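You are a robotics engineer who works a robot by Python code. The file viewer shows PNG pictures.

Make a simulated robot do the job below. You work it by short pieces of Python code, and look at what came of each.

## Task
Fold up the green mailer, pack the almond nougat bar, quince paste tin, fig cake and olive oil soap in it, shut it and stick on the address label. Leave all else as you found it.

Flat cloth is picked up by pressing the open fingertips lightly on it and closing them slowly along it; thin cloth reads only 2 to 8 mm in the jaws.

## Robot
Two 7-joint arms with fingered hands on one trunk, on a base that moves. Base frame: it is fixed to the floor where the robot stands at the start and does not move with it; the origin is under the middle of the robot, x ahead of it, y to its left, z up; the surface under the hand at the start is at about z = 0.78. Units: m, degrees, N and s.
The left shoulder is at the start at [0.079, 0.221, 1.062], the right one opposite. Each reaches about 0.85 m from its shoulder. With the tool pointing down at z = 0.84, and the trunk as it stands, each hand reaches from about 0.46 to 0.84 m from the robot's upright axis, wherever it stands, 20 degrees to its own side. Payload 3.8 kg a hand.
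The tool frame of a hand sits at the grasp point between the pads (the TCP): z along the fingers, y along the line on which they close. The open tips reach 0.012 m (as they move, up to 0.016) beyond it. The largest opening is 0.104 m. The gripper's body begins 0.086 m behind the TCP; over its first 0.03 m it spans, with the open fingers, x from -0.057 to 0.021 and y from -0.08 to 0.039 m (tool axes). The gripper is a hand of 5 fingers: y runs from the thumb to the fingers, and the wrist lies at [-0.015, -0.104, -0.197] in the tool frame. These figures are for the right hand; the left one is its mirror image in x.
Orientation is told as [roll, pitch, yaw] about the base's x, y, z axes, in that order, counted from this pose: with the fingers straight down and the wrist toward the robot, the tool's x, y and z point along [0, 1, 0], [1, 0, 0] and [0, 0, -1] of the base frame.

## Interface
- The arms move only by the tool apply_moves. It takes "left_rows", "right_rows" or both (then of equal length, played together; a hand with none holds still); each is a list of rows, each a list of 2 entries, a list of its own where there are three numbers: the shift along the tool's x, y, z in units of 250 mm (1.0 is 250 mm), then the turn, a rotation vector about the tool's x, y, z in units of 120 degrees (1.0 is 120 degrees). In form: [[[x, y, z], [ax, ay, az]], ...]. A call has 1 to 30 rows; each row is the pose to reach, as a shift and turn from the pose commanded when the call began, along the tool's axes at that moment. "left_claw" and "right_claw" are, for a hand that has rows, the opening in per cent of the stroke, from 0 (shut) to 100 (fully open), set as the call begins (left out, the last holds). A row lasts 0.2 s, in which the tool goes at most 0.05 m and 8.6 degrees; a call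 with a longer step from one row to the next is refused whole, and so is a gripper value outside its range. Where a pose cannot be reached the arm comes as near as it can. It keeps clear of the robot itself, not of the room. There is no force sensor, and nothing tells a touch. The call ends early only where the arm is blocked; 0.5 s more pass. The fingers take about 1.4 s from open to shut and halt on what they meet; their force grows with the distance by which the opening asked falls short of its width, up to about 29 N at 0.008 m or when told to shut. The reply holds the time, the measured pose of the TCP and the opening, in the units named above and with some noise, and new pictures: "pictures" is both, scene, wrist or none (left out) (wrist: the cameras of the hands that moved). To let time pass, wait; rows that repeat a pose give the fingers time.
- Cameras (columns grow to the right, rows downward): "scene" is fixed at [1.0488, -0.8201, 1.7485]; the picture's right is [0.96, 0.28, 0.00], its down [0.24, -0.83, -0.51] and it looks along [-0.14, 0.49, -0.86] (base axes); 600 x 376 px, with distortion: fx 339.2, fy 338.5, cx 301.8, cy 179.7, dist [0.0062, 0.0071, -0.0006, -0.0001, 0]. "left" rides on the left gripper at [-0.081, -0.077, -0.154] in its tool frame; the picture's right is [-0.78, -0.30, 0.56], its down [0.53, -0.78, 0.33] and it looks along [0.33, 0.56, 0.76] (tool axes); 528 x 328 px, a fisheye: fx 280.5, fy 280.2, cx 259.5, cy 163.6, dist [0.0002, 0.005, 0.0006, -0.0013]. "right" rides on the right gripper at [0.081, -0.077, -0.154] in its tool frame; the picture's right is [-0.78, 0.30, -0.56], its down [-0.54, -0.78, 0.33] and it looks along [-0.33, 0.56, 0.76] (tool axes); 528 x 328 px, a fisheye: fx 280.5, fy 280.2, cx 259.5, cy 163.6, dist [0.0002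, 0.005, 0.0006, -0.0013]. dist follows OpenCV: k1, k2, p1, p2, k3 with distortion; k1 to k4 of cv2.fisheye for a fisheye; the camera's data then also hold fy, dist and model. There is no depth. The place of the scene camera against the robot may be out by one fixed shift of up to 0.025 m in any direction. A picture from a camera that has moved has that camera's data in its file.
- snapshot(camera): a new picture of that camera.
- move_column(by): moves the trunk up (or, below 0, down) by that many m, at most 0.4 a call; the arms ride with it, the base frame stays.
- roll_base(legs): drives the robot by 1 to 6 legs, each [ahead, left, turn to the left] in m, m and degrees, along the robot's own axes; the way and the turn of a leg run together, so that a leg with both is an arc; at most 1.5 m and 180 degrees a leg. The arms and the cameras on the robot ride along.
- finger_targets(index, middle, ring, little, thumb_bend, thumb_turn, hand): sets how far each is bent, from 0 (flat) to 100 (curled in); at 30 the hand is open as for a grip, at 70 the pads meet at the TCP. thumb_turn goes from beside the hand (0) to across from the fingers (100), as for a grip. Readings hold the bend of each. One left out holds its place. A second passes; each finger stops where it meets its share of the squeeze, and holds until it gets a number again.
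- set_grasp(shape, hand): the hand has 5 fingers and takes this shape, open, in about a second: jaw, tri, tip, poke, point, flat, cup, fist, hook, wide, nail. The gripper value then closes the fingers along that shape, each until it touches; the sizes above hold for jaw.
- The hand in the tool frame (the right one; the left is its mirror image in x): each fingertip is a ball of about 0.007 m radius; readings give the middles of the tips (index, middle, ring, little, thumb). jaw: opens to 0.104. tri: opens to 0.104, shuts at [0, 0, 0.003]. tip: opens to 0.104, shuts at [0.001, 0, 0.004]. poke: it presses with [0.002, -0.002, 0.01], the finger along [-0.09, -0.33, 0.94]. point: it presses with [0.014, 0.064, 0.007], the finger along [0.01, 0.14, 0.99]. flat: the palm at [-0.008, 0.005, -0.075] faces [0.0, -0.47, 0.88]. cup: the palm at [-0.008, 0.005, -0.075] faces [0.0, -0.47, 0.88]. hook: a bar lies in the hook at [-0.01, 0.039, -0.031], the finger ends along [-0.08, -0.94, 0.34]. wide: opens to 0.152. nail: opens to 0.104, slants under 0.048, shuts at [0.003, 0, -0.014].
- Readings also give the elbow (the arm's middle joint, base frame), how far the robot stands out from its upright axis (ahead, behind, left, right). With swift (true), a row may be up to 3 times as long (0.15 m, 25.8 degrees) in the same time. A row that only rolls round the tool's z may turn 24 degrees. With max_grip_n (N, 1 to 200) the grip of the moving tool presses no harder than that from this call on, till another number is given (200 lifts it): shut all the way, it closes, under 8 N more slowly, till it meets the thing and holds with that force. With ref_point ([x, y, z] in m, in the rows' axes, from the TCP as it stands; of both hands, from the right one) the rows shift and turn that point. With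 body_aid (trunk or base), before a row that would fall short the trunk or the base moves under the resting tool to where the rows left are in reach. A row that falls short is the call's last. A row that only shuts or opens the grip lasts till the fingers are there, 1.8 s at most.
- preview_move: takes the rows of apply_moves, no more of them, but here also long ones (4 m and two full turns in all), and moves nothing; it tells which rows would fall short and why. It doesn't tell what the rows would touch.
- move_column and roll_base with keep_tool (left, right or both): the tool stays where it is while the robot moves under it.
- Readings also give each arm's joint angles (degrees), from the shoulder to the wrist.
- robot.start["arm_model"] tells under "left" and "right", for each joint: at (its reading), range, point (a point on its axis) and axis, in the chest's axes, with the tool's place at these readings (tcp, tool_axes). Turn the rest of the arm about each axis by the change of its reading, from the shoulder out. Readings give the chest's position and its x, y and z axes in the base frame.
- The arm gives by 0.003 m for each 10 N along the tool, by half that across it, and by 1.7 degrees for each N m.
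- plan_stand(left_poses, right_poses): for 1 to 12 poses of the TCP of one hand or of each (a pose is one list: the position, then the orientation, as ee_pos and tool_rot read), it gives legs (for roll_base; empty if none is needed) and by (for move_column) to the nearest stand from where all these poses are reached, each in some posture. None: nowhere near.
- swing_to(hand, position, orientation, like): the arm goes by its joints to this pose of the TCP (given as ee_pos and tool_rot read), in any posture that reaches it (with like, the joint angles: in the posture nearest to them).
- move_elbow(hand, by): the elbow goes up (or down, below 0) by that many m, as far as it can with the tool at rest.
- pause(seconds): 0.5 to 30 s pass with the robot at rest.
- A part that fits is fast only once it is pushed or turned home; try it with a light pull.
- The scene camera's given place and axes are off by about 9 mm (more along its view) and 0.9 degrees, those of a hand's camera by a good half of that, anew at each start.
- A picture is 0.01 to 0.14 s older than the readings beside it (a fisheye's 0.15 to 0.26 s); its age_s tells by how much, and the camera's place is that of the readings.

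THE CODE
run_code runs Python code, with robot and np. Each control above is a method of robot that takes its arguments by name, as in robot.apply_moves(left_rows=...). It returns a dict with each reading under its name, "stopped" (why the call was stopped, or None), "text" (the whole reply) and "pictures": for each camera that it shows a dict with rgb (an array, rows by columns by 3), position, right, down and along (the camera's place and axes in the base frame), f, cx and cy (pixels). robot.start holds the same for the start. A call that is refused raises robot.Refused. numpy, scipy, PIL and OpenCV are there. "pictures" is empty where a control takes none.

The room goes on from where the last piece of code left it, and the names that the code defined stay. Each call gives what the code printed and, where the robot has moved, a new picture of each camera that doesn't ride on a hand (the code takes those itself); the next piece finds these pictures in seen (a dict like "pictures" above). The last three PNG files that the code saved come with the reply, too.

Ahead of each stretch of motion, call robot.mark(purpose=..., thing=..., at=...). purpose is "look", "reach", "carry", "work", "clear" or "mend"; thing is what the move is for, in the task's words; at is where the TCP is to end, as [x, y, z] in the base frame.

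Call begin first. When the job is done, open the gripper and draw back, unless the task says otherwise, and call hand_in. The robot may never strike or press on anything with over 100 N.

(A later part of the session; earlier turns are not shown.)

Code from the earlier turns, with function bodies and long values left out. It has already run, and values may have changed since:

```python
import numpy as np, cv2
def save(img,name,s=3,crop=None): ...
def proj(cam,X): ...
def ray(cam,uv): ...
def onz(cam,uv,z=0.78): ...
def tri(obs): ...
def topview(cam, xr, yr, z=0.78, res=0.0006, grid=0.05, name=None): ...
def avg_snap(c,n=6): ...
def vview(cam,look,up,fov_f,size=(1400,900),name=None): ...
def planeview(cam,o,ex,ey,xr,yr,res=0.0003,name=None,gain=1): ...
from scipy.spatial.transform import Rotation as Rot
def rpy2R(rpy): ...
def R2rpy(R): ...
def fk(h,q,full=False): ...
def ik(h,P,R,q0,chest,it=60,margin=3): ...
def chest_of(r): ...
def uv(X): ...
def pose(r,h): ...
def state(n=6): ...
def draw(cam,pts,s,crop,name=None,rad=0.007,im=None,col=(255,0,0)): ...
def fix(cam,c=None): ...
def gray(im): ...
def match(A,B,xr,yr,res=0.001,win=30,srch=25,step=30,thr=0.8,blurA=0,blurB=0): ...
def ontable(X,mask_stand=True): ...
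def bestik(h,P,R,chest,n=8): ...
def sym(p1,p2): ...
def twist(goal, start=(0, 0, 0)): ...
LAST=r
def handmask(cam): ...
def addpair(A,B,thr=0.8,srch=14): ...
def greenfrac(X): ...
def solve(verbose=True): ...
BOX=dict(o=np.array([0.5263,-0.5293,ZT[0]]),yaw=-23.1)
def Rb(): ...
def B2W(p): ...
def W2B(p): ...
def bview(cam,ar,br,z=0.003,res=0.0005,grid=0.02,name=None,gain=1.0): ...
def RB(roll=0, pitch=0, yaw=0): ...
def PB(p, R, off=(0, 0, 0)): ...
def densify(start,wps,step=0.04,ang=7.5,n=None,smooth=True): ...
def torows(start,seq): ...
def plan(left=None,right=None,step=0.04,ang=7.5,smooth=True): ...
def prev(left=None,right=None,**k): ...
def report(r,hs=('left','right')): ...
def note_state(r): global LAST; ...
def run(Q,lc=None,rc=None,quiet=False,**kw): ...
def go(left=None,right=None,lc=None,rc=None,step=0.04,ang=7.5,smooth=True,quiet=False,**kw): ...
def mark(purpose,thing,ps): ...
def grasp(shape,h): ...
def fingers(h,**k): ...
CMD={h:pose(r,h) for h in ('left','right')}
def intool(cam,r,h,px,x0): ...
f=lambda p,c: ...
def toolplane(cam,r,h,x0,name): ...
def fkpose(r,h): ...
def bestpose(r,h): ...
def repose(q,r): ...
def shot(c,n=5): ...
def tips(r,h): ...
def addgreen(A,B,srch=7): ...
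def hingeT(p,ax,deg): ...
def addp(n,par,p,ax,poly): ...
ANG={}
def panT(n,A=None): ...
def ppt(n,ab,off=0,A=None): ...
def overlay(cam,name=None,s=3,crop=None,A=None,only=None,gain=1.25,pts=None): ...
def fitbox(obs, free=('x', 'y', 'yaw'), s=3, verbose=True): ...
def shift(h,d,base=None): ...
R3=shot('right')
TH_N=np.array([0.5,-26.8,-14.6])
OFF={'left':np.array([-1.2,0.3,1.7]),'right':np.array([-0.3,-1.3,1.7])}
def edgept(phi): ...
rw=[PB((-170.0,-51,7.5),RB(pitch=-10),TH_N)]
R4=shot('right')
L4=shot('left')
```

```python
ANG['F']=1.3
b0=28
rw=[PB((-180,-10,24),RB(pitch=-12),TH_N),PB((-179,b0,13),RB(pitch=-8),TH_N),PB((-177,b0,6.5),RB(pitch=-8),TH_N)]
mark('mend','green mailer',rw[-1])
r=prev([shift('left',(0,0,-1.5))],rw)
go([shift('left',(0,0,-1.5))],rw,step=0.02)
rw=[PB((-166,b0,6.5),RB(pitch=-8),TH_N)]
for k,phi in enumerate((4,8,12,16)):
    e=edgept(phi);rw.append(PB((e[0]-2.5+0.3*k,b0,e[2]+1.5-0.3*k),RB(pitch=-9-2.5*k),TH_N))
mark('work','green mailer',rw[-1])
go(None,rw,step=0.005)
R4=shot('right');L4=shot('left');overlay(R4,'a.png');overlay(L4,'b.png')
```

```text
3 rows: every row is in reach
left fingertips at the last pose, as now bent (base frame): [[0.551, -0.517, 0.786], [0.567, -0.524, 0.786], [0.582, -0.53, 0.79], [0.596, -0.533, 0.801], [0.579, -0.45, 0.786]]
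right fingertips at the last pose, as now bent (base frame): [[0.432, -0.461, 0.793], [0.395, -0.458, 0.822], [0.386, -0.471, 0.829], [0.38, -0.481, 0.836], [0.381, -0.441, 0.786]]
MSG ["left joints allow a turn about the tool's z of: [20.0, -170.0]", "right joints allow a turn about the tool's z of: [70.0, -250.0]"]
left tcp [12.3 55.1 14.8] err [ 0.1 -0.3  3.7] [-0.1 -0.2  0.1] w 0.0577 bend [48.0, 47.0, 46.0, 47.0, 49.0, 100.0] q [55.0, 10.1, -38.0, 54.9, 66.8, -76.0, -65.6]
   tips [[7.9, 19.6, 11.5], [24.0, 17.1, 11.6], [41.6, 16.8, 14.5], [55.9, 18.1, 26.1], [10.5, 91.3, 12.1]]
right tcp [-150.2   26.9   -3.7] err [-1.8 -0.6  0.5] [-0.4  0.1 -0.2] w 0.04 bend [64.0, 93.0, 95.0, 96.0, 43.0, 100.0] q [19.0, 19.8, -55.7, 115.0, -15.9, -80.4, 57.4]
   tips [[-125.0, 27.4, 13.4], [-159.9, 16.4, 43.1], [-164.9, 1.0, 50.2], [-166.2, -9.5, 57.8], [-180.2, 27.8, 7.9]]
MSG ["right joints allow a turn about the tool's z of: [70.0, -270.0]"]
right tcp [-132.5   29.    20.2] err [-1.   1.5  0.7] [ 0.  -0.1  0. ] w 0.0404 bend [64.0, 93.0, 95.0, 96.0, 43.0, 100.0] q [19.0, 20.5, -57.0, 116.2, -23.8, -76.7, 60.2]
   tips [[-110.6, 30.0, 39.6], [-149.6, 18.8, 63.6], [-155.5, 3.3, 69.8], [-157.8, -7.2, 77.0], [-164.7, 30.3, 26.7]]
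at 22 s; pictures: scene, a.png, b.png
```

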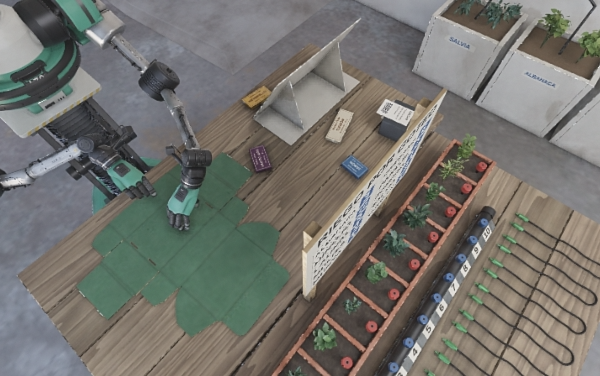

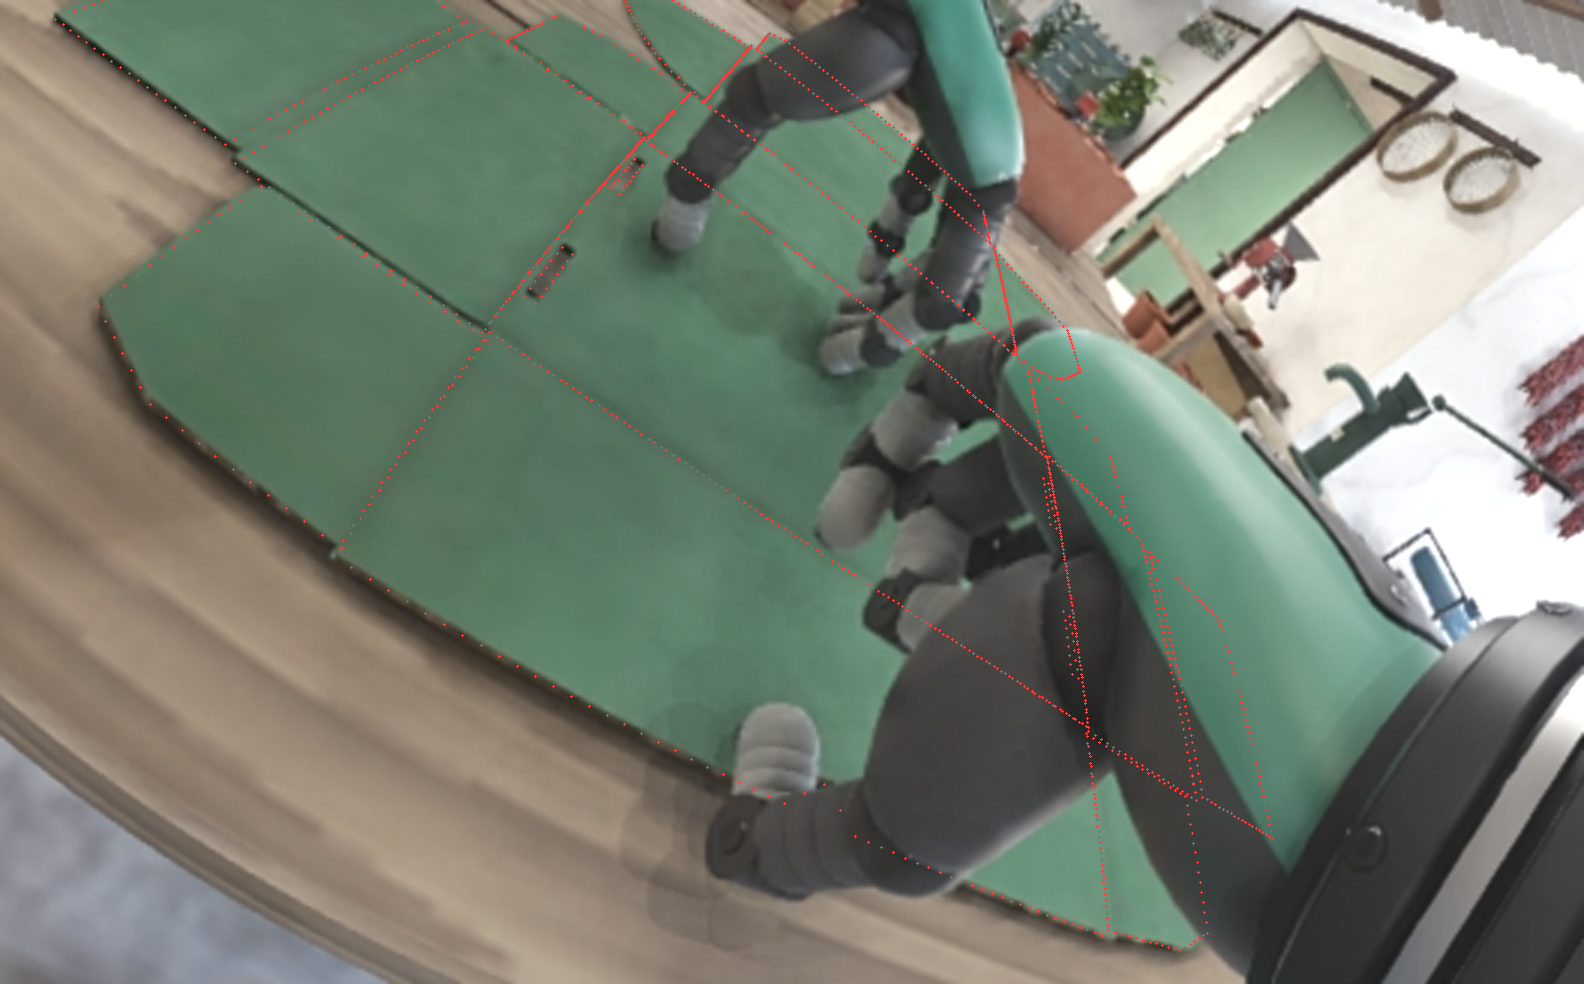

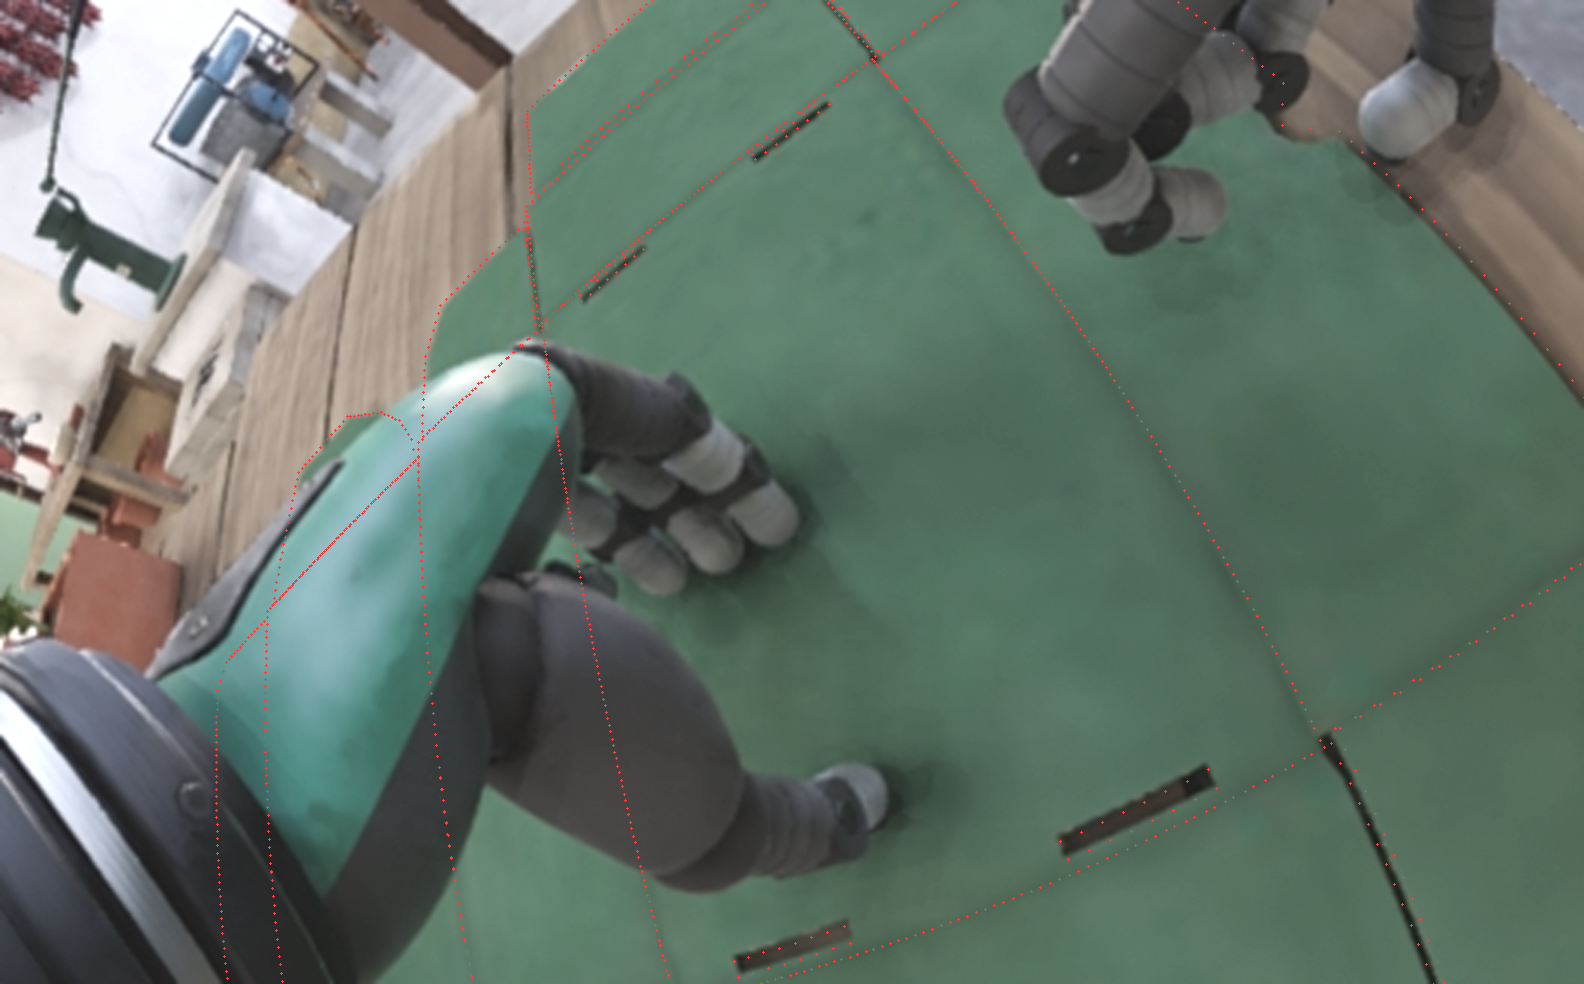

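```python
TABLE=dict(o=np.array([0.5263,-0.5293,0.78]),yaw=-23.1) # front edge at a=-209, right edge at b=-388 in this frame
RT=Rot.from_euler('z',TABLE['yaw'],degrees=True).as_matrix()
def W2T(p):return (np.asarray(p)-TABLE['o'])@RT*1000
def T2W(p):return TABLE['o']+np.asarray(p,float)/1000@RT.T
print('box in table frame',W2T(BOX['o']))
def drive(legs,keep=None,carrybox=False):
    b0=np.array(LAST['robot x, y, heading'])
    r=robot.roll_base(legs=legs,**({'keep_tool':keep} if keep else {}));note_state(r)
    b1=np.array(r['robot x, y, heading']);Rz=Rot.from_euler('z',b1[2]-b0[2],degrees=True).as_matrix()
    mv=lambda p:Rz@(p-np.r_[b0[:2],0])+np.r_[b1[:2],0]
    for h in CMD:
        if keep not in (h,'both'):CMD[h]=(mv(CMD[h][0]),Rz@CMD[h][1])
    if carrybox:BOX['o']=mv(BOX['o']);BOX['yaw']+=b1[2]-b0[2]
    print('base',b1,'T',W2T(np.r_[b1[:2],0.78]).round(0),r['stopped']);report(r);return r
mark('carry','green mailer',CMD['left'][0]+RT@np.array([-0.175,-0.02,0]))
drive([[-0.175,0.0,-2.3]],carrybox=True)
print('box in table frame',W2T(BOX['o']),BOX['yaw'])
R4=shot('right');L4=shot('left');S4=shot('scene');overlay(R4,'a.png');overlay(L4,'b.png');overlay(S4,'c.png',6,(20,100,290,330))
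```

```text
box in table frame [11.00790488  2.42676394  0.        ]
base [ -0.1377  -0.2296 -24.5   ] T [-728.   15.    0.] None
left tcp [16.7 56.5 13.3] err [4.5 1.1 2.2] [-0.1 -0.3 -0.3] w 0.0604 bend [47.0, 47.0, 46.0, 47.0, 48.0, 99.0] q [54.8, 10.2, -38.0, 55.4, 66.7, -75.9, -65.3]
   tips [[12.3, 19.4, 9.0], [28.4, 18.4, 10.3], [46.0, 18.0, 13.2], [60.3, 19.3, 24.8], [13.9, 95.0, 10.3]]
right tcp [-127.8   30.6   19.1] err [ 3.7  3.1 -0.4] [ 0.1 -0.1 -0.4] w 0.0404 bend [64.0, 93.0, 95.0, 96.0, 43.0, 100.0] q [19.0, 20.5, -57.0, 116.2, -23.8, -76.7, 60.1]
   tips [[-105.1, 31.9, 39.0], [-144.1, 20.9, 63.1], [-150.2, 5.5, 69.2], [-152.6, -5.0, 76.5], [-159.2, 32.5, 26.1]]
box in table frame [-165.0774455   -20.66761234    0.        ] -22.422787164992634
at 24 s; pictures: scene, a.png, b.png, c.png
```

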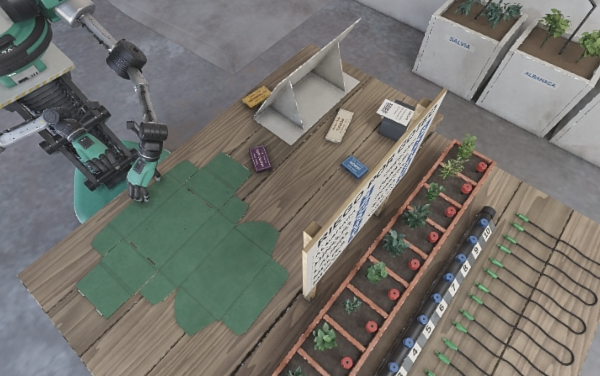

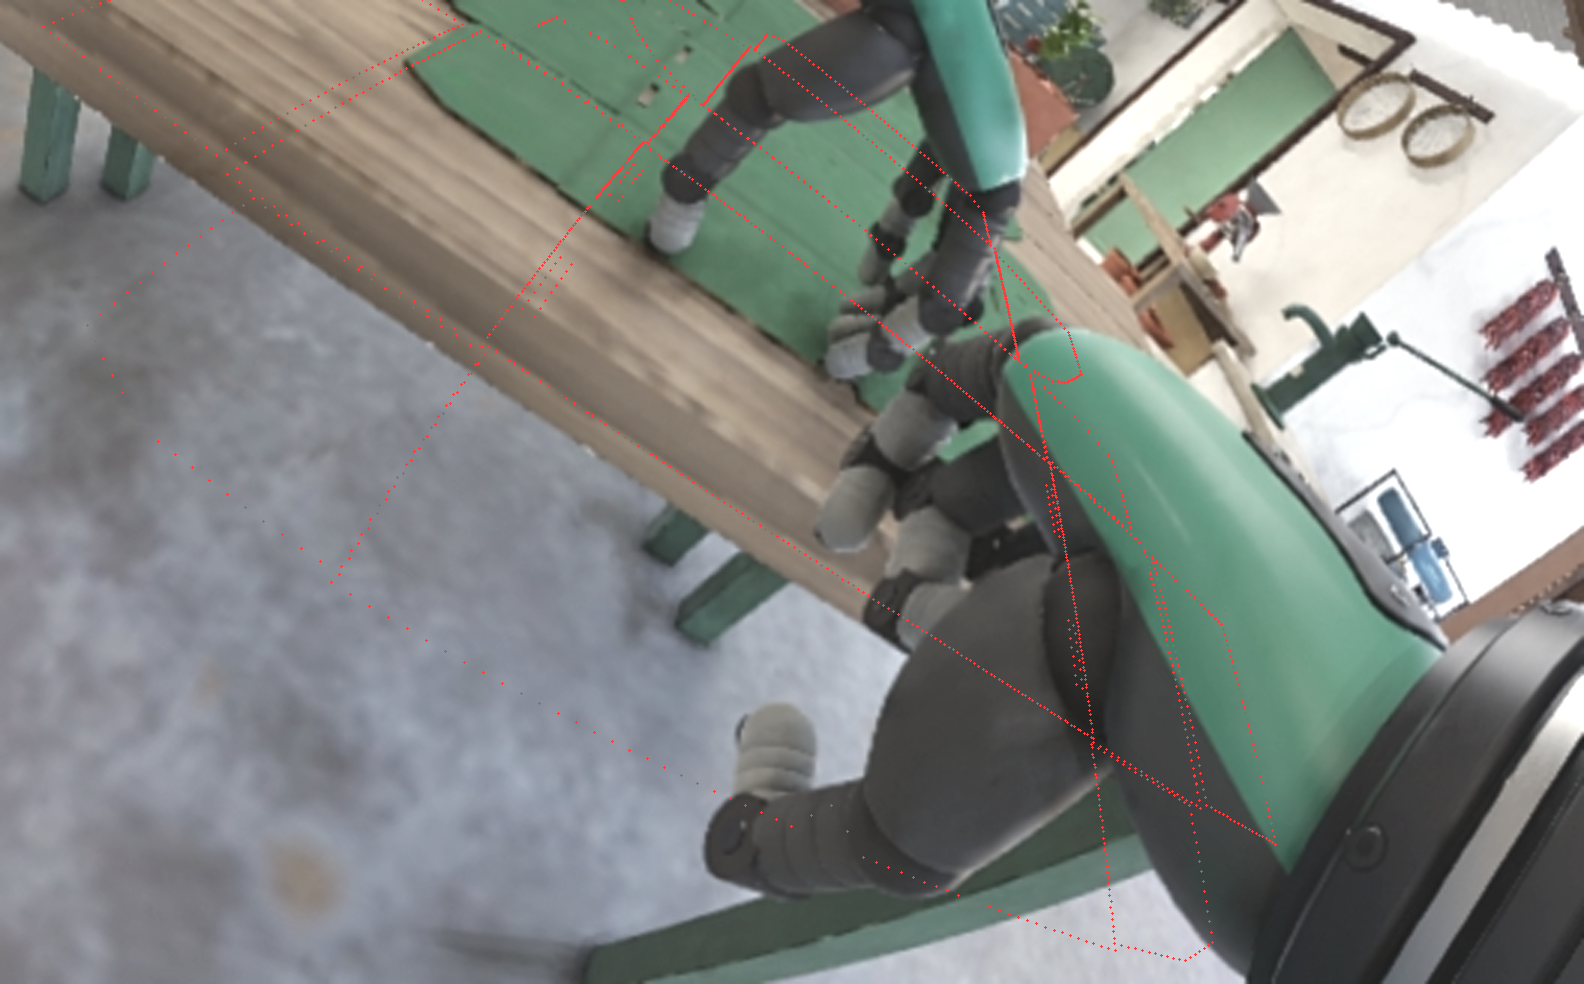

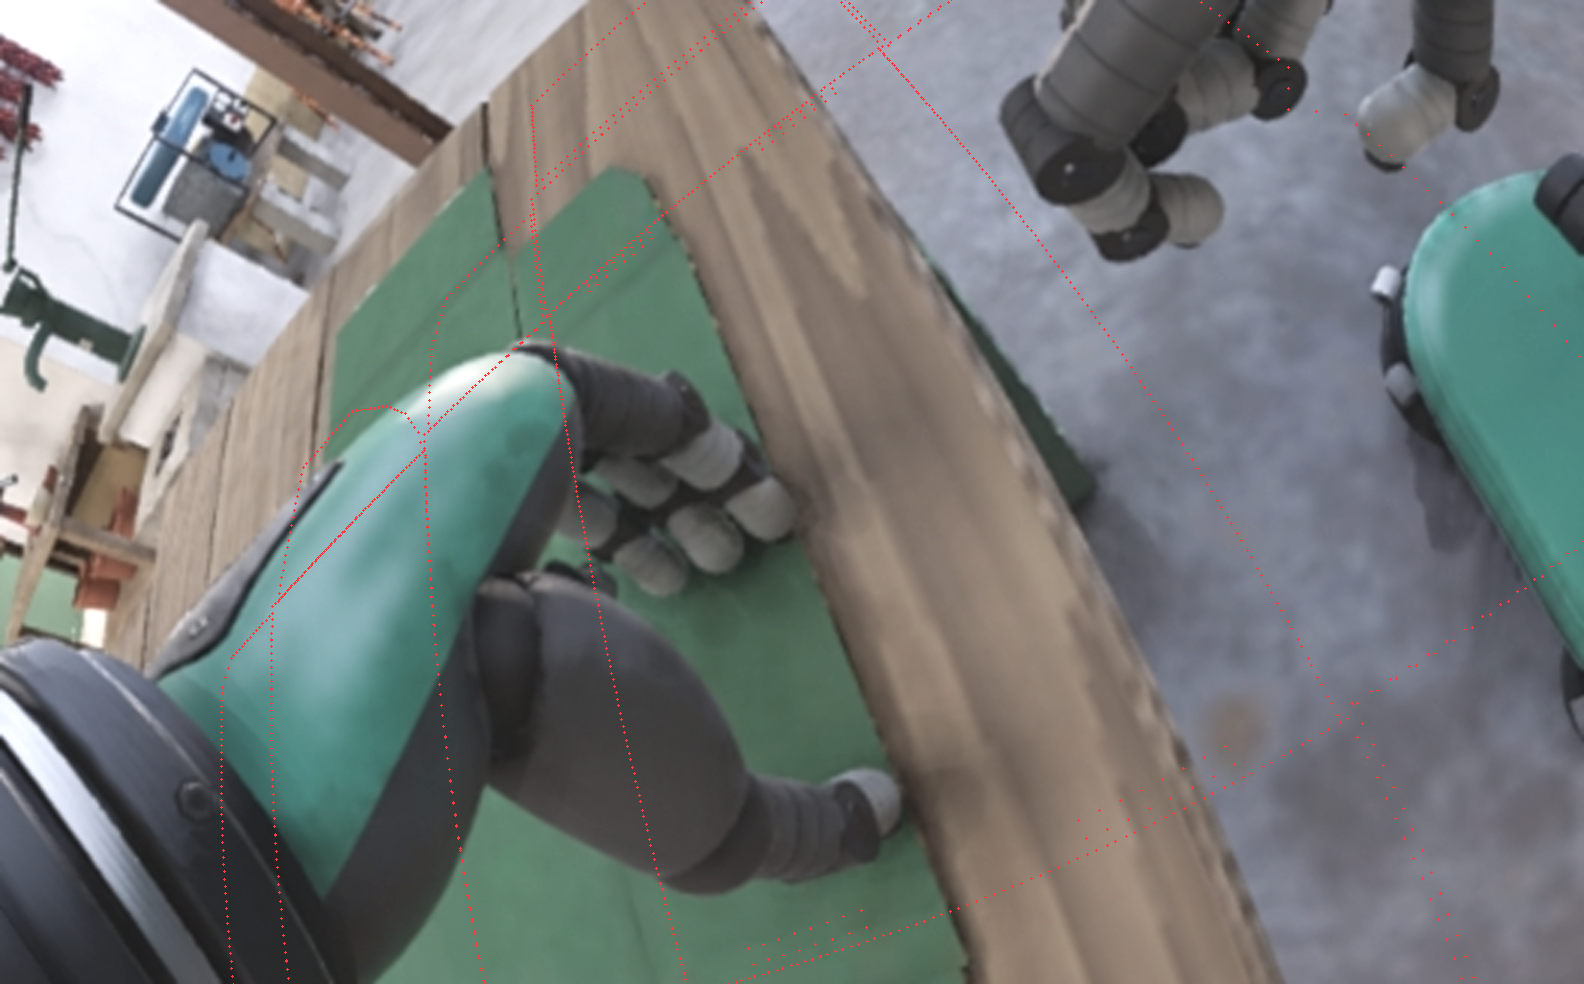

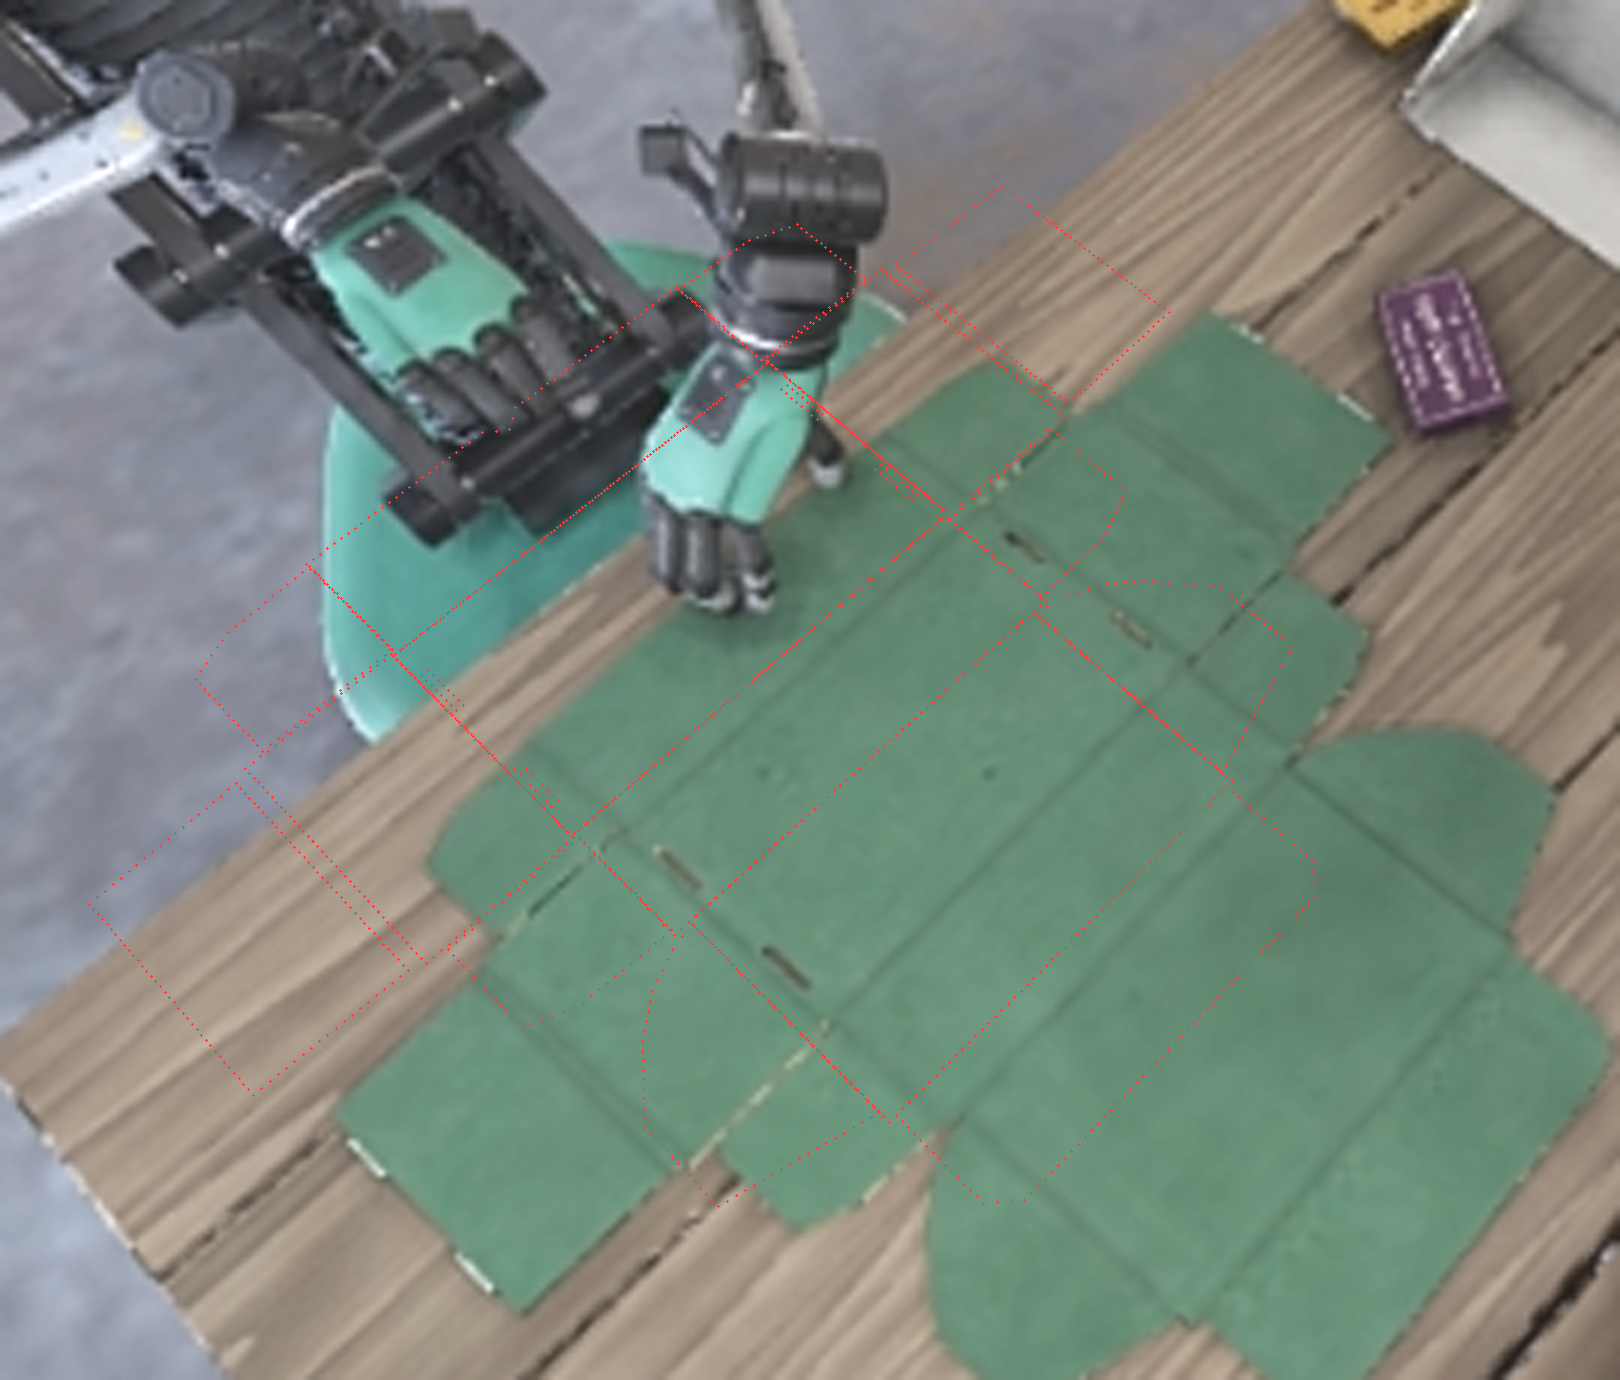

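```python
BOX['o'][:2]=[0.5374,-0.5314];BOX['yaw']=-20.6;ANG['F']=0
for h in CMD: CMD[h]=bestpose(LAST,h)
CMD['left']=shift('left',(0,0,-2.2))
print([W2B(CMD[h][0])*1000 for h in CMD])
lw=[shift('left',(2,0,18)),PB((-100,62,40),RB(yaw=-32))]
rw=[PB((-345,-150,45),RB(pitch=-30,yaw=15),TH_N)]
r=prev(lw,rw)
if 'every row is in reach' in r['text']:
    mark('mend','green mailer',lw[-1])
    go(lw,rw)
    grasp('flat','left');report(LAST)
    L4=shot('left');S4=shot('scene');overlay(L4,'b.png',pts=tips(LAST,'left'));overlay(S4,'c.png',6,(20,100,290,330),pts=tips(LAST,'left'))
```

```text
[array([-158.08833442,   40.16411417,   11.48167805]), array([-303.36946899,   19.46164616,   18.99078823])]
9 rows: every row is in reach
left fingertips at the last pose, as now bent (base frame): [[0.484, -0.471, 0.818], [0.498, -0.461, 0.819], [0.512, -0.452, 0.822], [0.523, -0.443, 0.833], [0.441, -0.408, 0.819]]
right fingertips at the last pose, as now bent (base frame): [[0.21, -0.553, 0.851], [0.165, -0.559, 0.865], [0.157, -0.574, 0.87], [0.152, -0.585, 0.876], [0.161, -0.548, 0.825]]
MSG ["left joints allow a turn about the tool's z of: [50.0, -100.0]", "right joints allow a turn about the tool's z of: [140.0, -40.0]"]
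left tcp [-99.4  62.3  41.1] err [0.6 0.3 1.1] [0.1 0.3 0.1] w 0.0603 bend [46.0, 46.0, 46.0, 48.0, 47.0, 99.0] q [49.0, 12.1, -35.8, 71.1, 31.5, -64.8, 1.3]
   tips [[-69.6, 37.8, 36.9], [-61.2, 51.5, 36.6], [-50.8, 65.2, 39.8], [-45.3, 78.1, 51.9], [-131.5, 82.9, 37.0]]
right tcp [-313.1 -138.6   47.5] err [2.3 3.9 1.7] [ 0.  -0.   0.1] w 0.0404 bend [64.0, 93.0, 95.0, 96.0, 43.0, 100.0] q [2.4, 64.5, -38.5, 130.2, -23.1, -34.5, 75.9]
   tips [[-296.3, -132.9, 71.8], [-335.4, -155.2, 86.2], [-338.2, -172.0, 90.8], [-339.3, -183.2, 97.3], [-344.3, -145.7, 46.7]]
left flat [3.0, 2.0, 6.0, 7.0, 34.0, 9.0] [[-11.4, 94.3, -21.9], [10.1, 103.1, -16.3], [32.5, 91.5, -16.8], [53.5, 71.8, -31.0], [-45.5, 54.0, -46.1]] 0.096
left tcp [-99.5  62.1  41.2] err [0.5 0.1 1.2] [0.1 0.3 0.1] w 0.096 bend [3.0, 2.0, 6.0, 7.0, 34.0, 9.0] q [49.0, 12.1, -35.8, 71.1, 31.5, -64.8, 1.3]
   tips [[-24.5, 3.0, 62.3], [-5.7, 16.6, 56.6], [-3.7, 41.7, 57.1], [-9.3, 69.9, 71.3], [-76.6, -4.7, 86.8]]
right tcp [-313.3 -140.4   47.7] err [2.1 2.2 1.9] [ 0.  -0.   0.1] w 0.0404 bend [64.0, 93.0, 95.0, 96.0, 43.0, 100.0] q [2.2, 64.6, -38.4, 130.2, -23.3, -34.4, 76.1]
   tips [[-296.7, -134.1, 71.7], [-335.8, -156.4, 86.1], [-338.7, -173.2, 90.7], [-339.8, -184.4, 97.2], [-344.7, -146.8, 46.6]]
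at 27 s; pictures: scene, b.png, c.png
```

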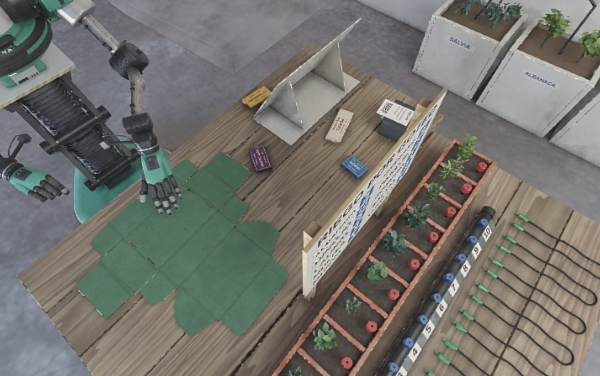

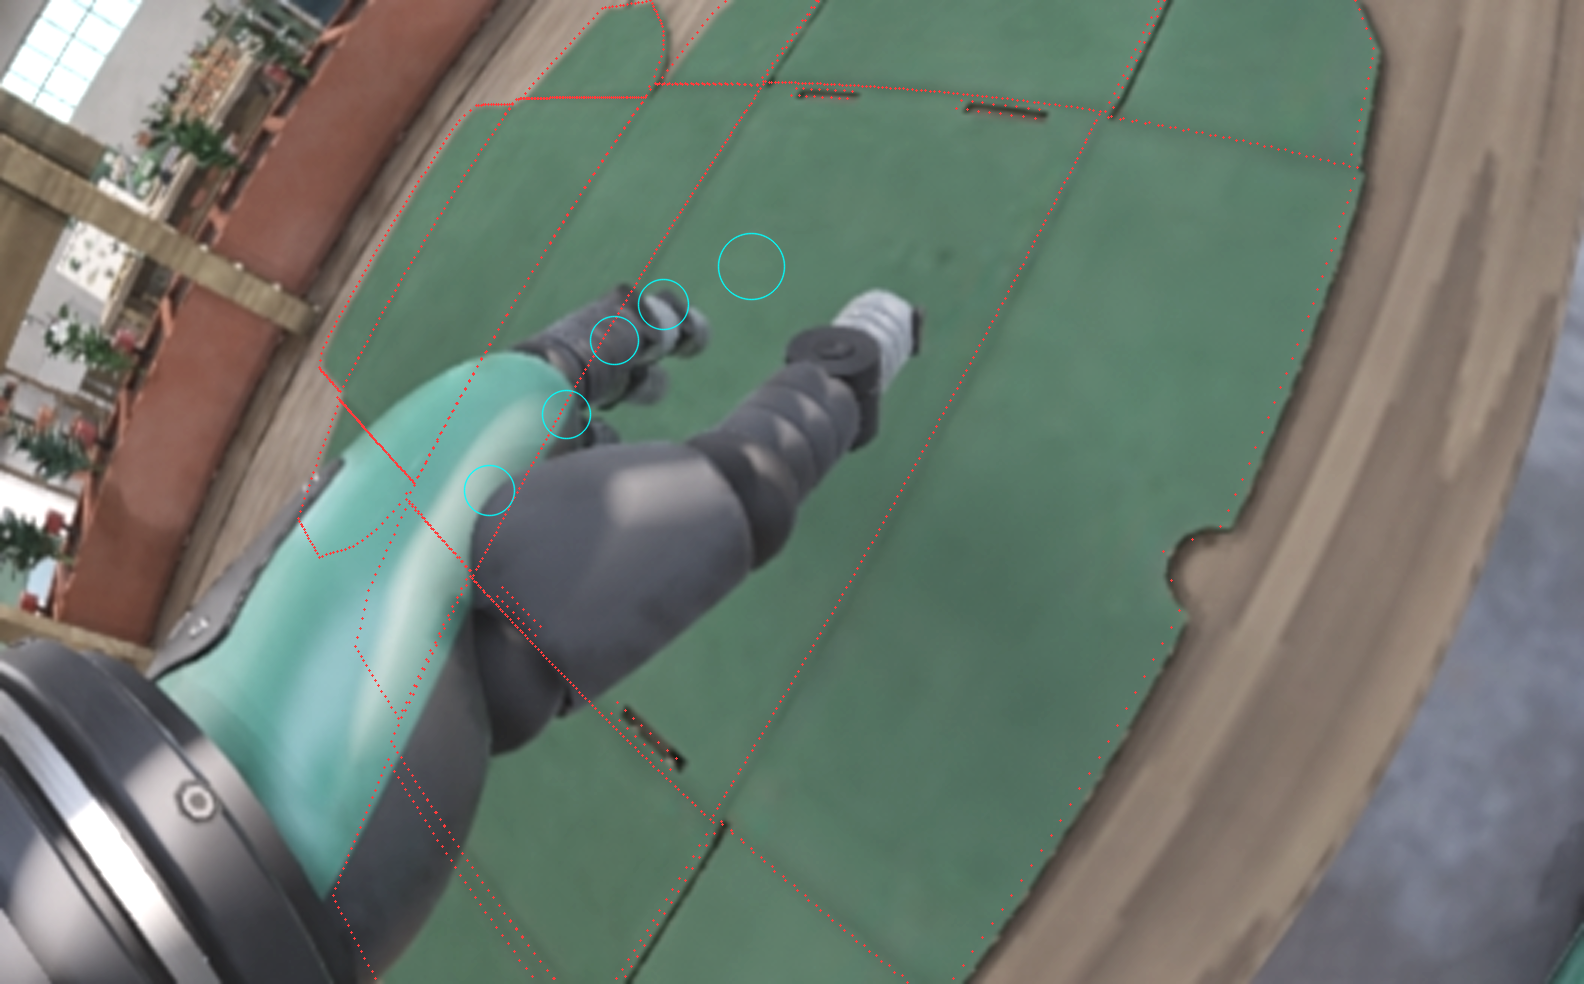

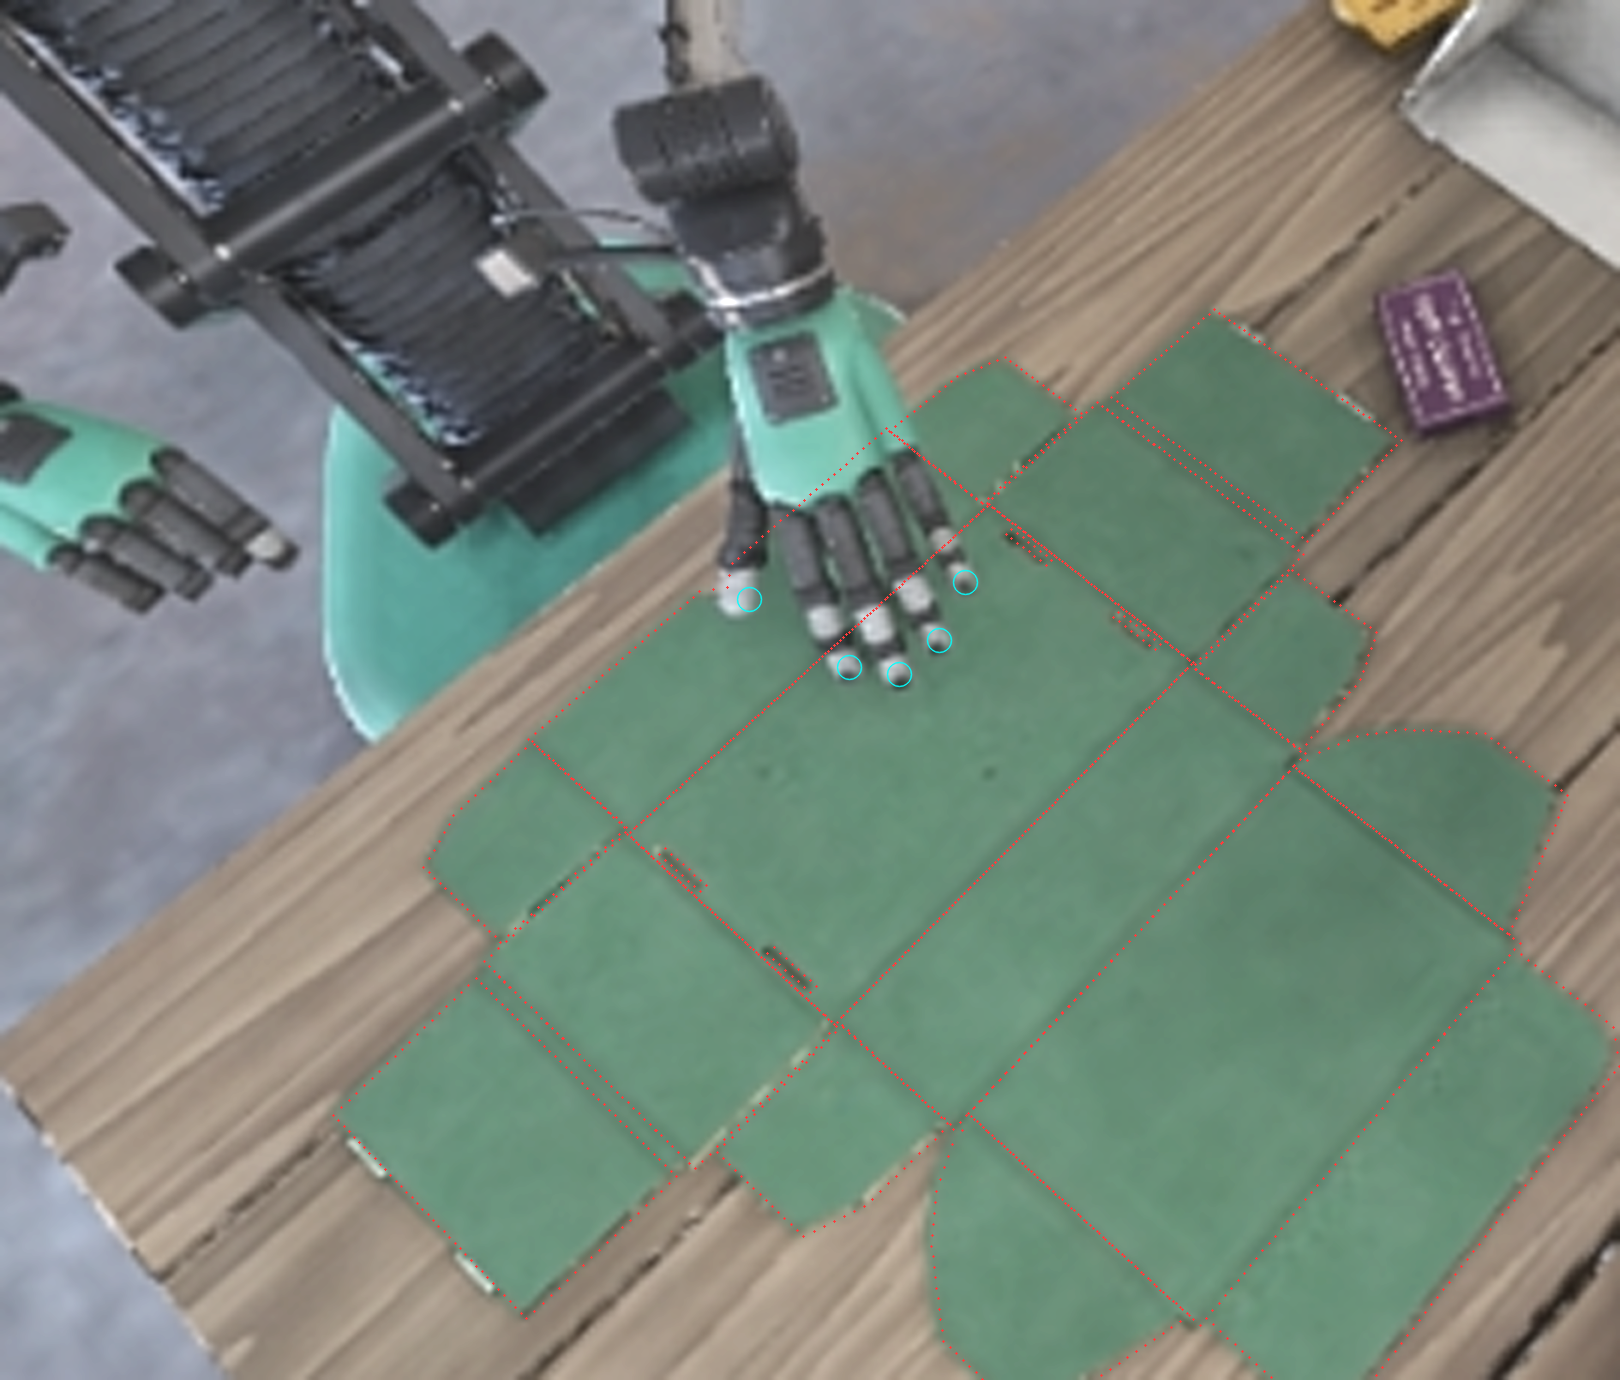

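```python
MID_F=np.array([10.1,103.1,-16.3])
def resync(h):
    CMD[h]=bestpose(LAST,h)
resync('right');CMD['left']=shift('left',(0.5,0.2,1.0))
Rh=RB(pitch=2,roll=3,yaw=-32)
lw=[PB((12,10,24),Rh,MID_F),PB((14,8,6),Rh,MID_F)]
mark('reach','green mailer',lw[-1])
go(lw,None,step=0.02)
```

```text
MSG ["left joints allow a turn about the tool's z of: [30.0, -70.0]"]
left tcp [-76.9  54.5  -5.7] err [ 2.  -0.4  1.5] [-0.2 -0.2  0.1] w 0.0001 bend [0.0, 0.0, 1.0, 5.0, 32.0, 0.0] q [52.5, 6.5, -38.3, 55.7, 28.6, -56.7, -1.7]
   tips [[-2.6, -7.2, 15.9], [16.2, 8.0, 8.4], [20.5, 29.9, 14.3], [11.9, 60.4, 26.5], [-52.8, -13.1, 37.5]]
at 28 s; pictures: scene
```

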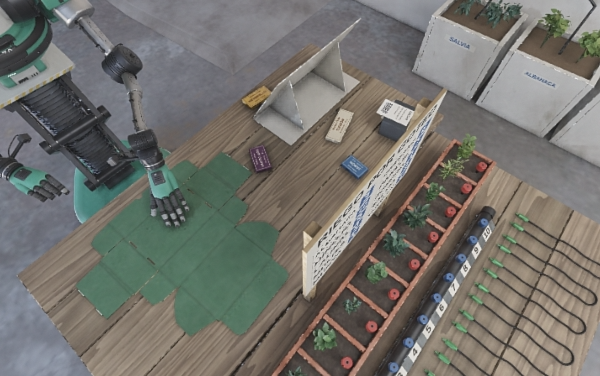

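```python
mark('carry','green mailer',CMD['left'][0]+RT@np.array([-0.173,0,0]))
fingers('left',index=9,middle=2,ring=8);report(LAST,['left'])
def moved(ps,d,dyaw,about):
    Rz=Rot.from_euler('z',dyaw,degrees=True).as_matrix();return (about+Rz@(ps[0]-about)+d,Rz@ps[1])
d=RT@np.array([-0.173,-0.005,0])
tgt=moved(CMD['left'],d,-2.4,BOX['o'].copy())
go([tgt],None,step=0.02)
BOX['o']=BOX['o']+d;BOX['yaw']-=2.4
L4=shot('left');S4=shot('scene');overlay(L4,'b.png',pts=tips(LAST,'left'));overlay(S4,'c.png',6,(20,100,290,330),pts=tips(LAST,'left'))
```

```text
left [9.0, 2.0, 8.0, 2.0, 70.0, 1.0] [[-10.1, 85.7, -13.4], [11.0, 103.6, -17.7], [30.9, 89.2, -15.4], [54.8, 73.7, -33.6], [-41.4, 56.5, -47.1]]
left tcp [-77.   54.5  -2.6] err [ 1.9 -0.4  4.6] [-0.3 -0.6  0.1] w 0.0393 bend [9.0, 2.0, 8.0, 2.0, 70.0, 1.0] q [52.4, 6.6, -38.3, 56.2, 28.5, -56.6, -1.6]
   tips [[-10.1, -0.3, 8.3], [16.2, 7.9, 13.3], [14.5, 32.5, 12.4], [13.7, 59.9, 32.2], [-51.8, -13.3, 40.9]]
MSG ["left joints allow a turn about the tool's z of: [180.0, -100.0]"]
left tcp [-249.3   61.2   -5.4] err [0.3 0.5 1.8] [ 0.1 -0.3  0.2] w 0.0403 bend [8.0, 1.0, 8.0, 1.0, 72.0, 4.0] q [26.8, 22.9, -41.2, 104.7, 19.4, -70.5, 14.4]
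   tips [[-181.8, 5.1, 5.9], [-158.0, 11.0, 10.2], [-158.9, 35.6, 10.2], [-158.2, 62.9, 29.5], [-226.6, -7.7, 38.0]]
at 32 s; pictures: scene, b.png, c.png
```

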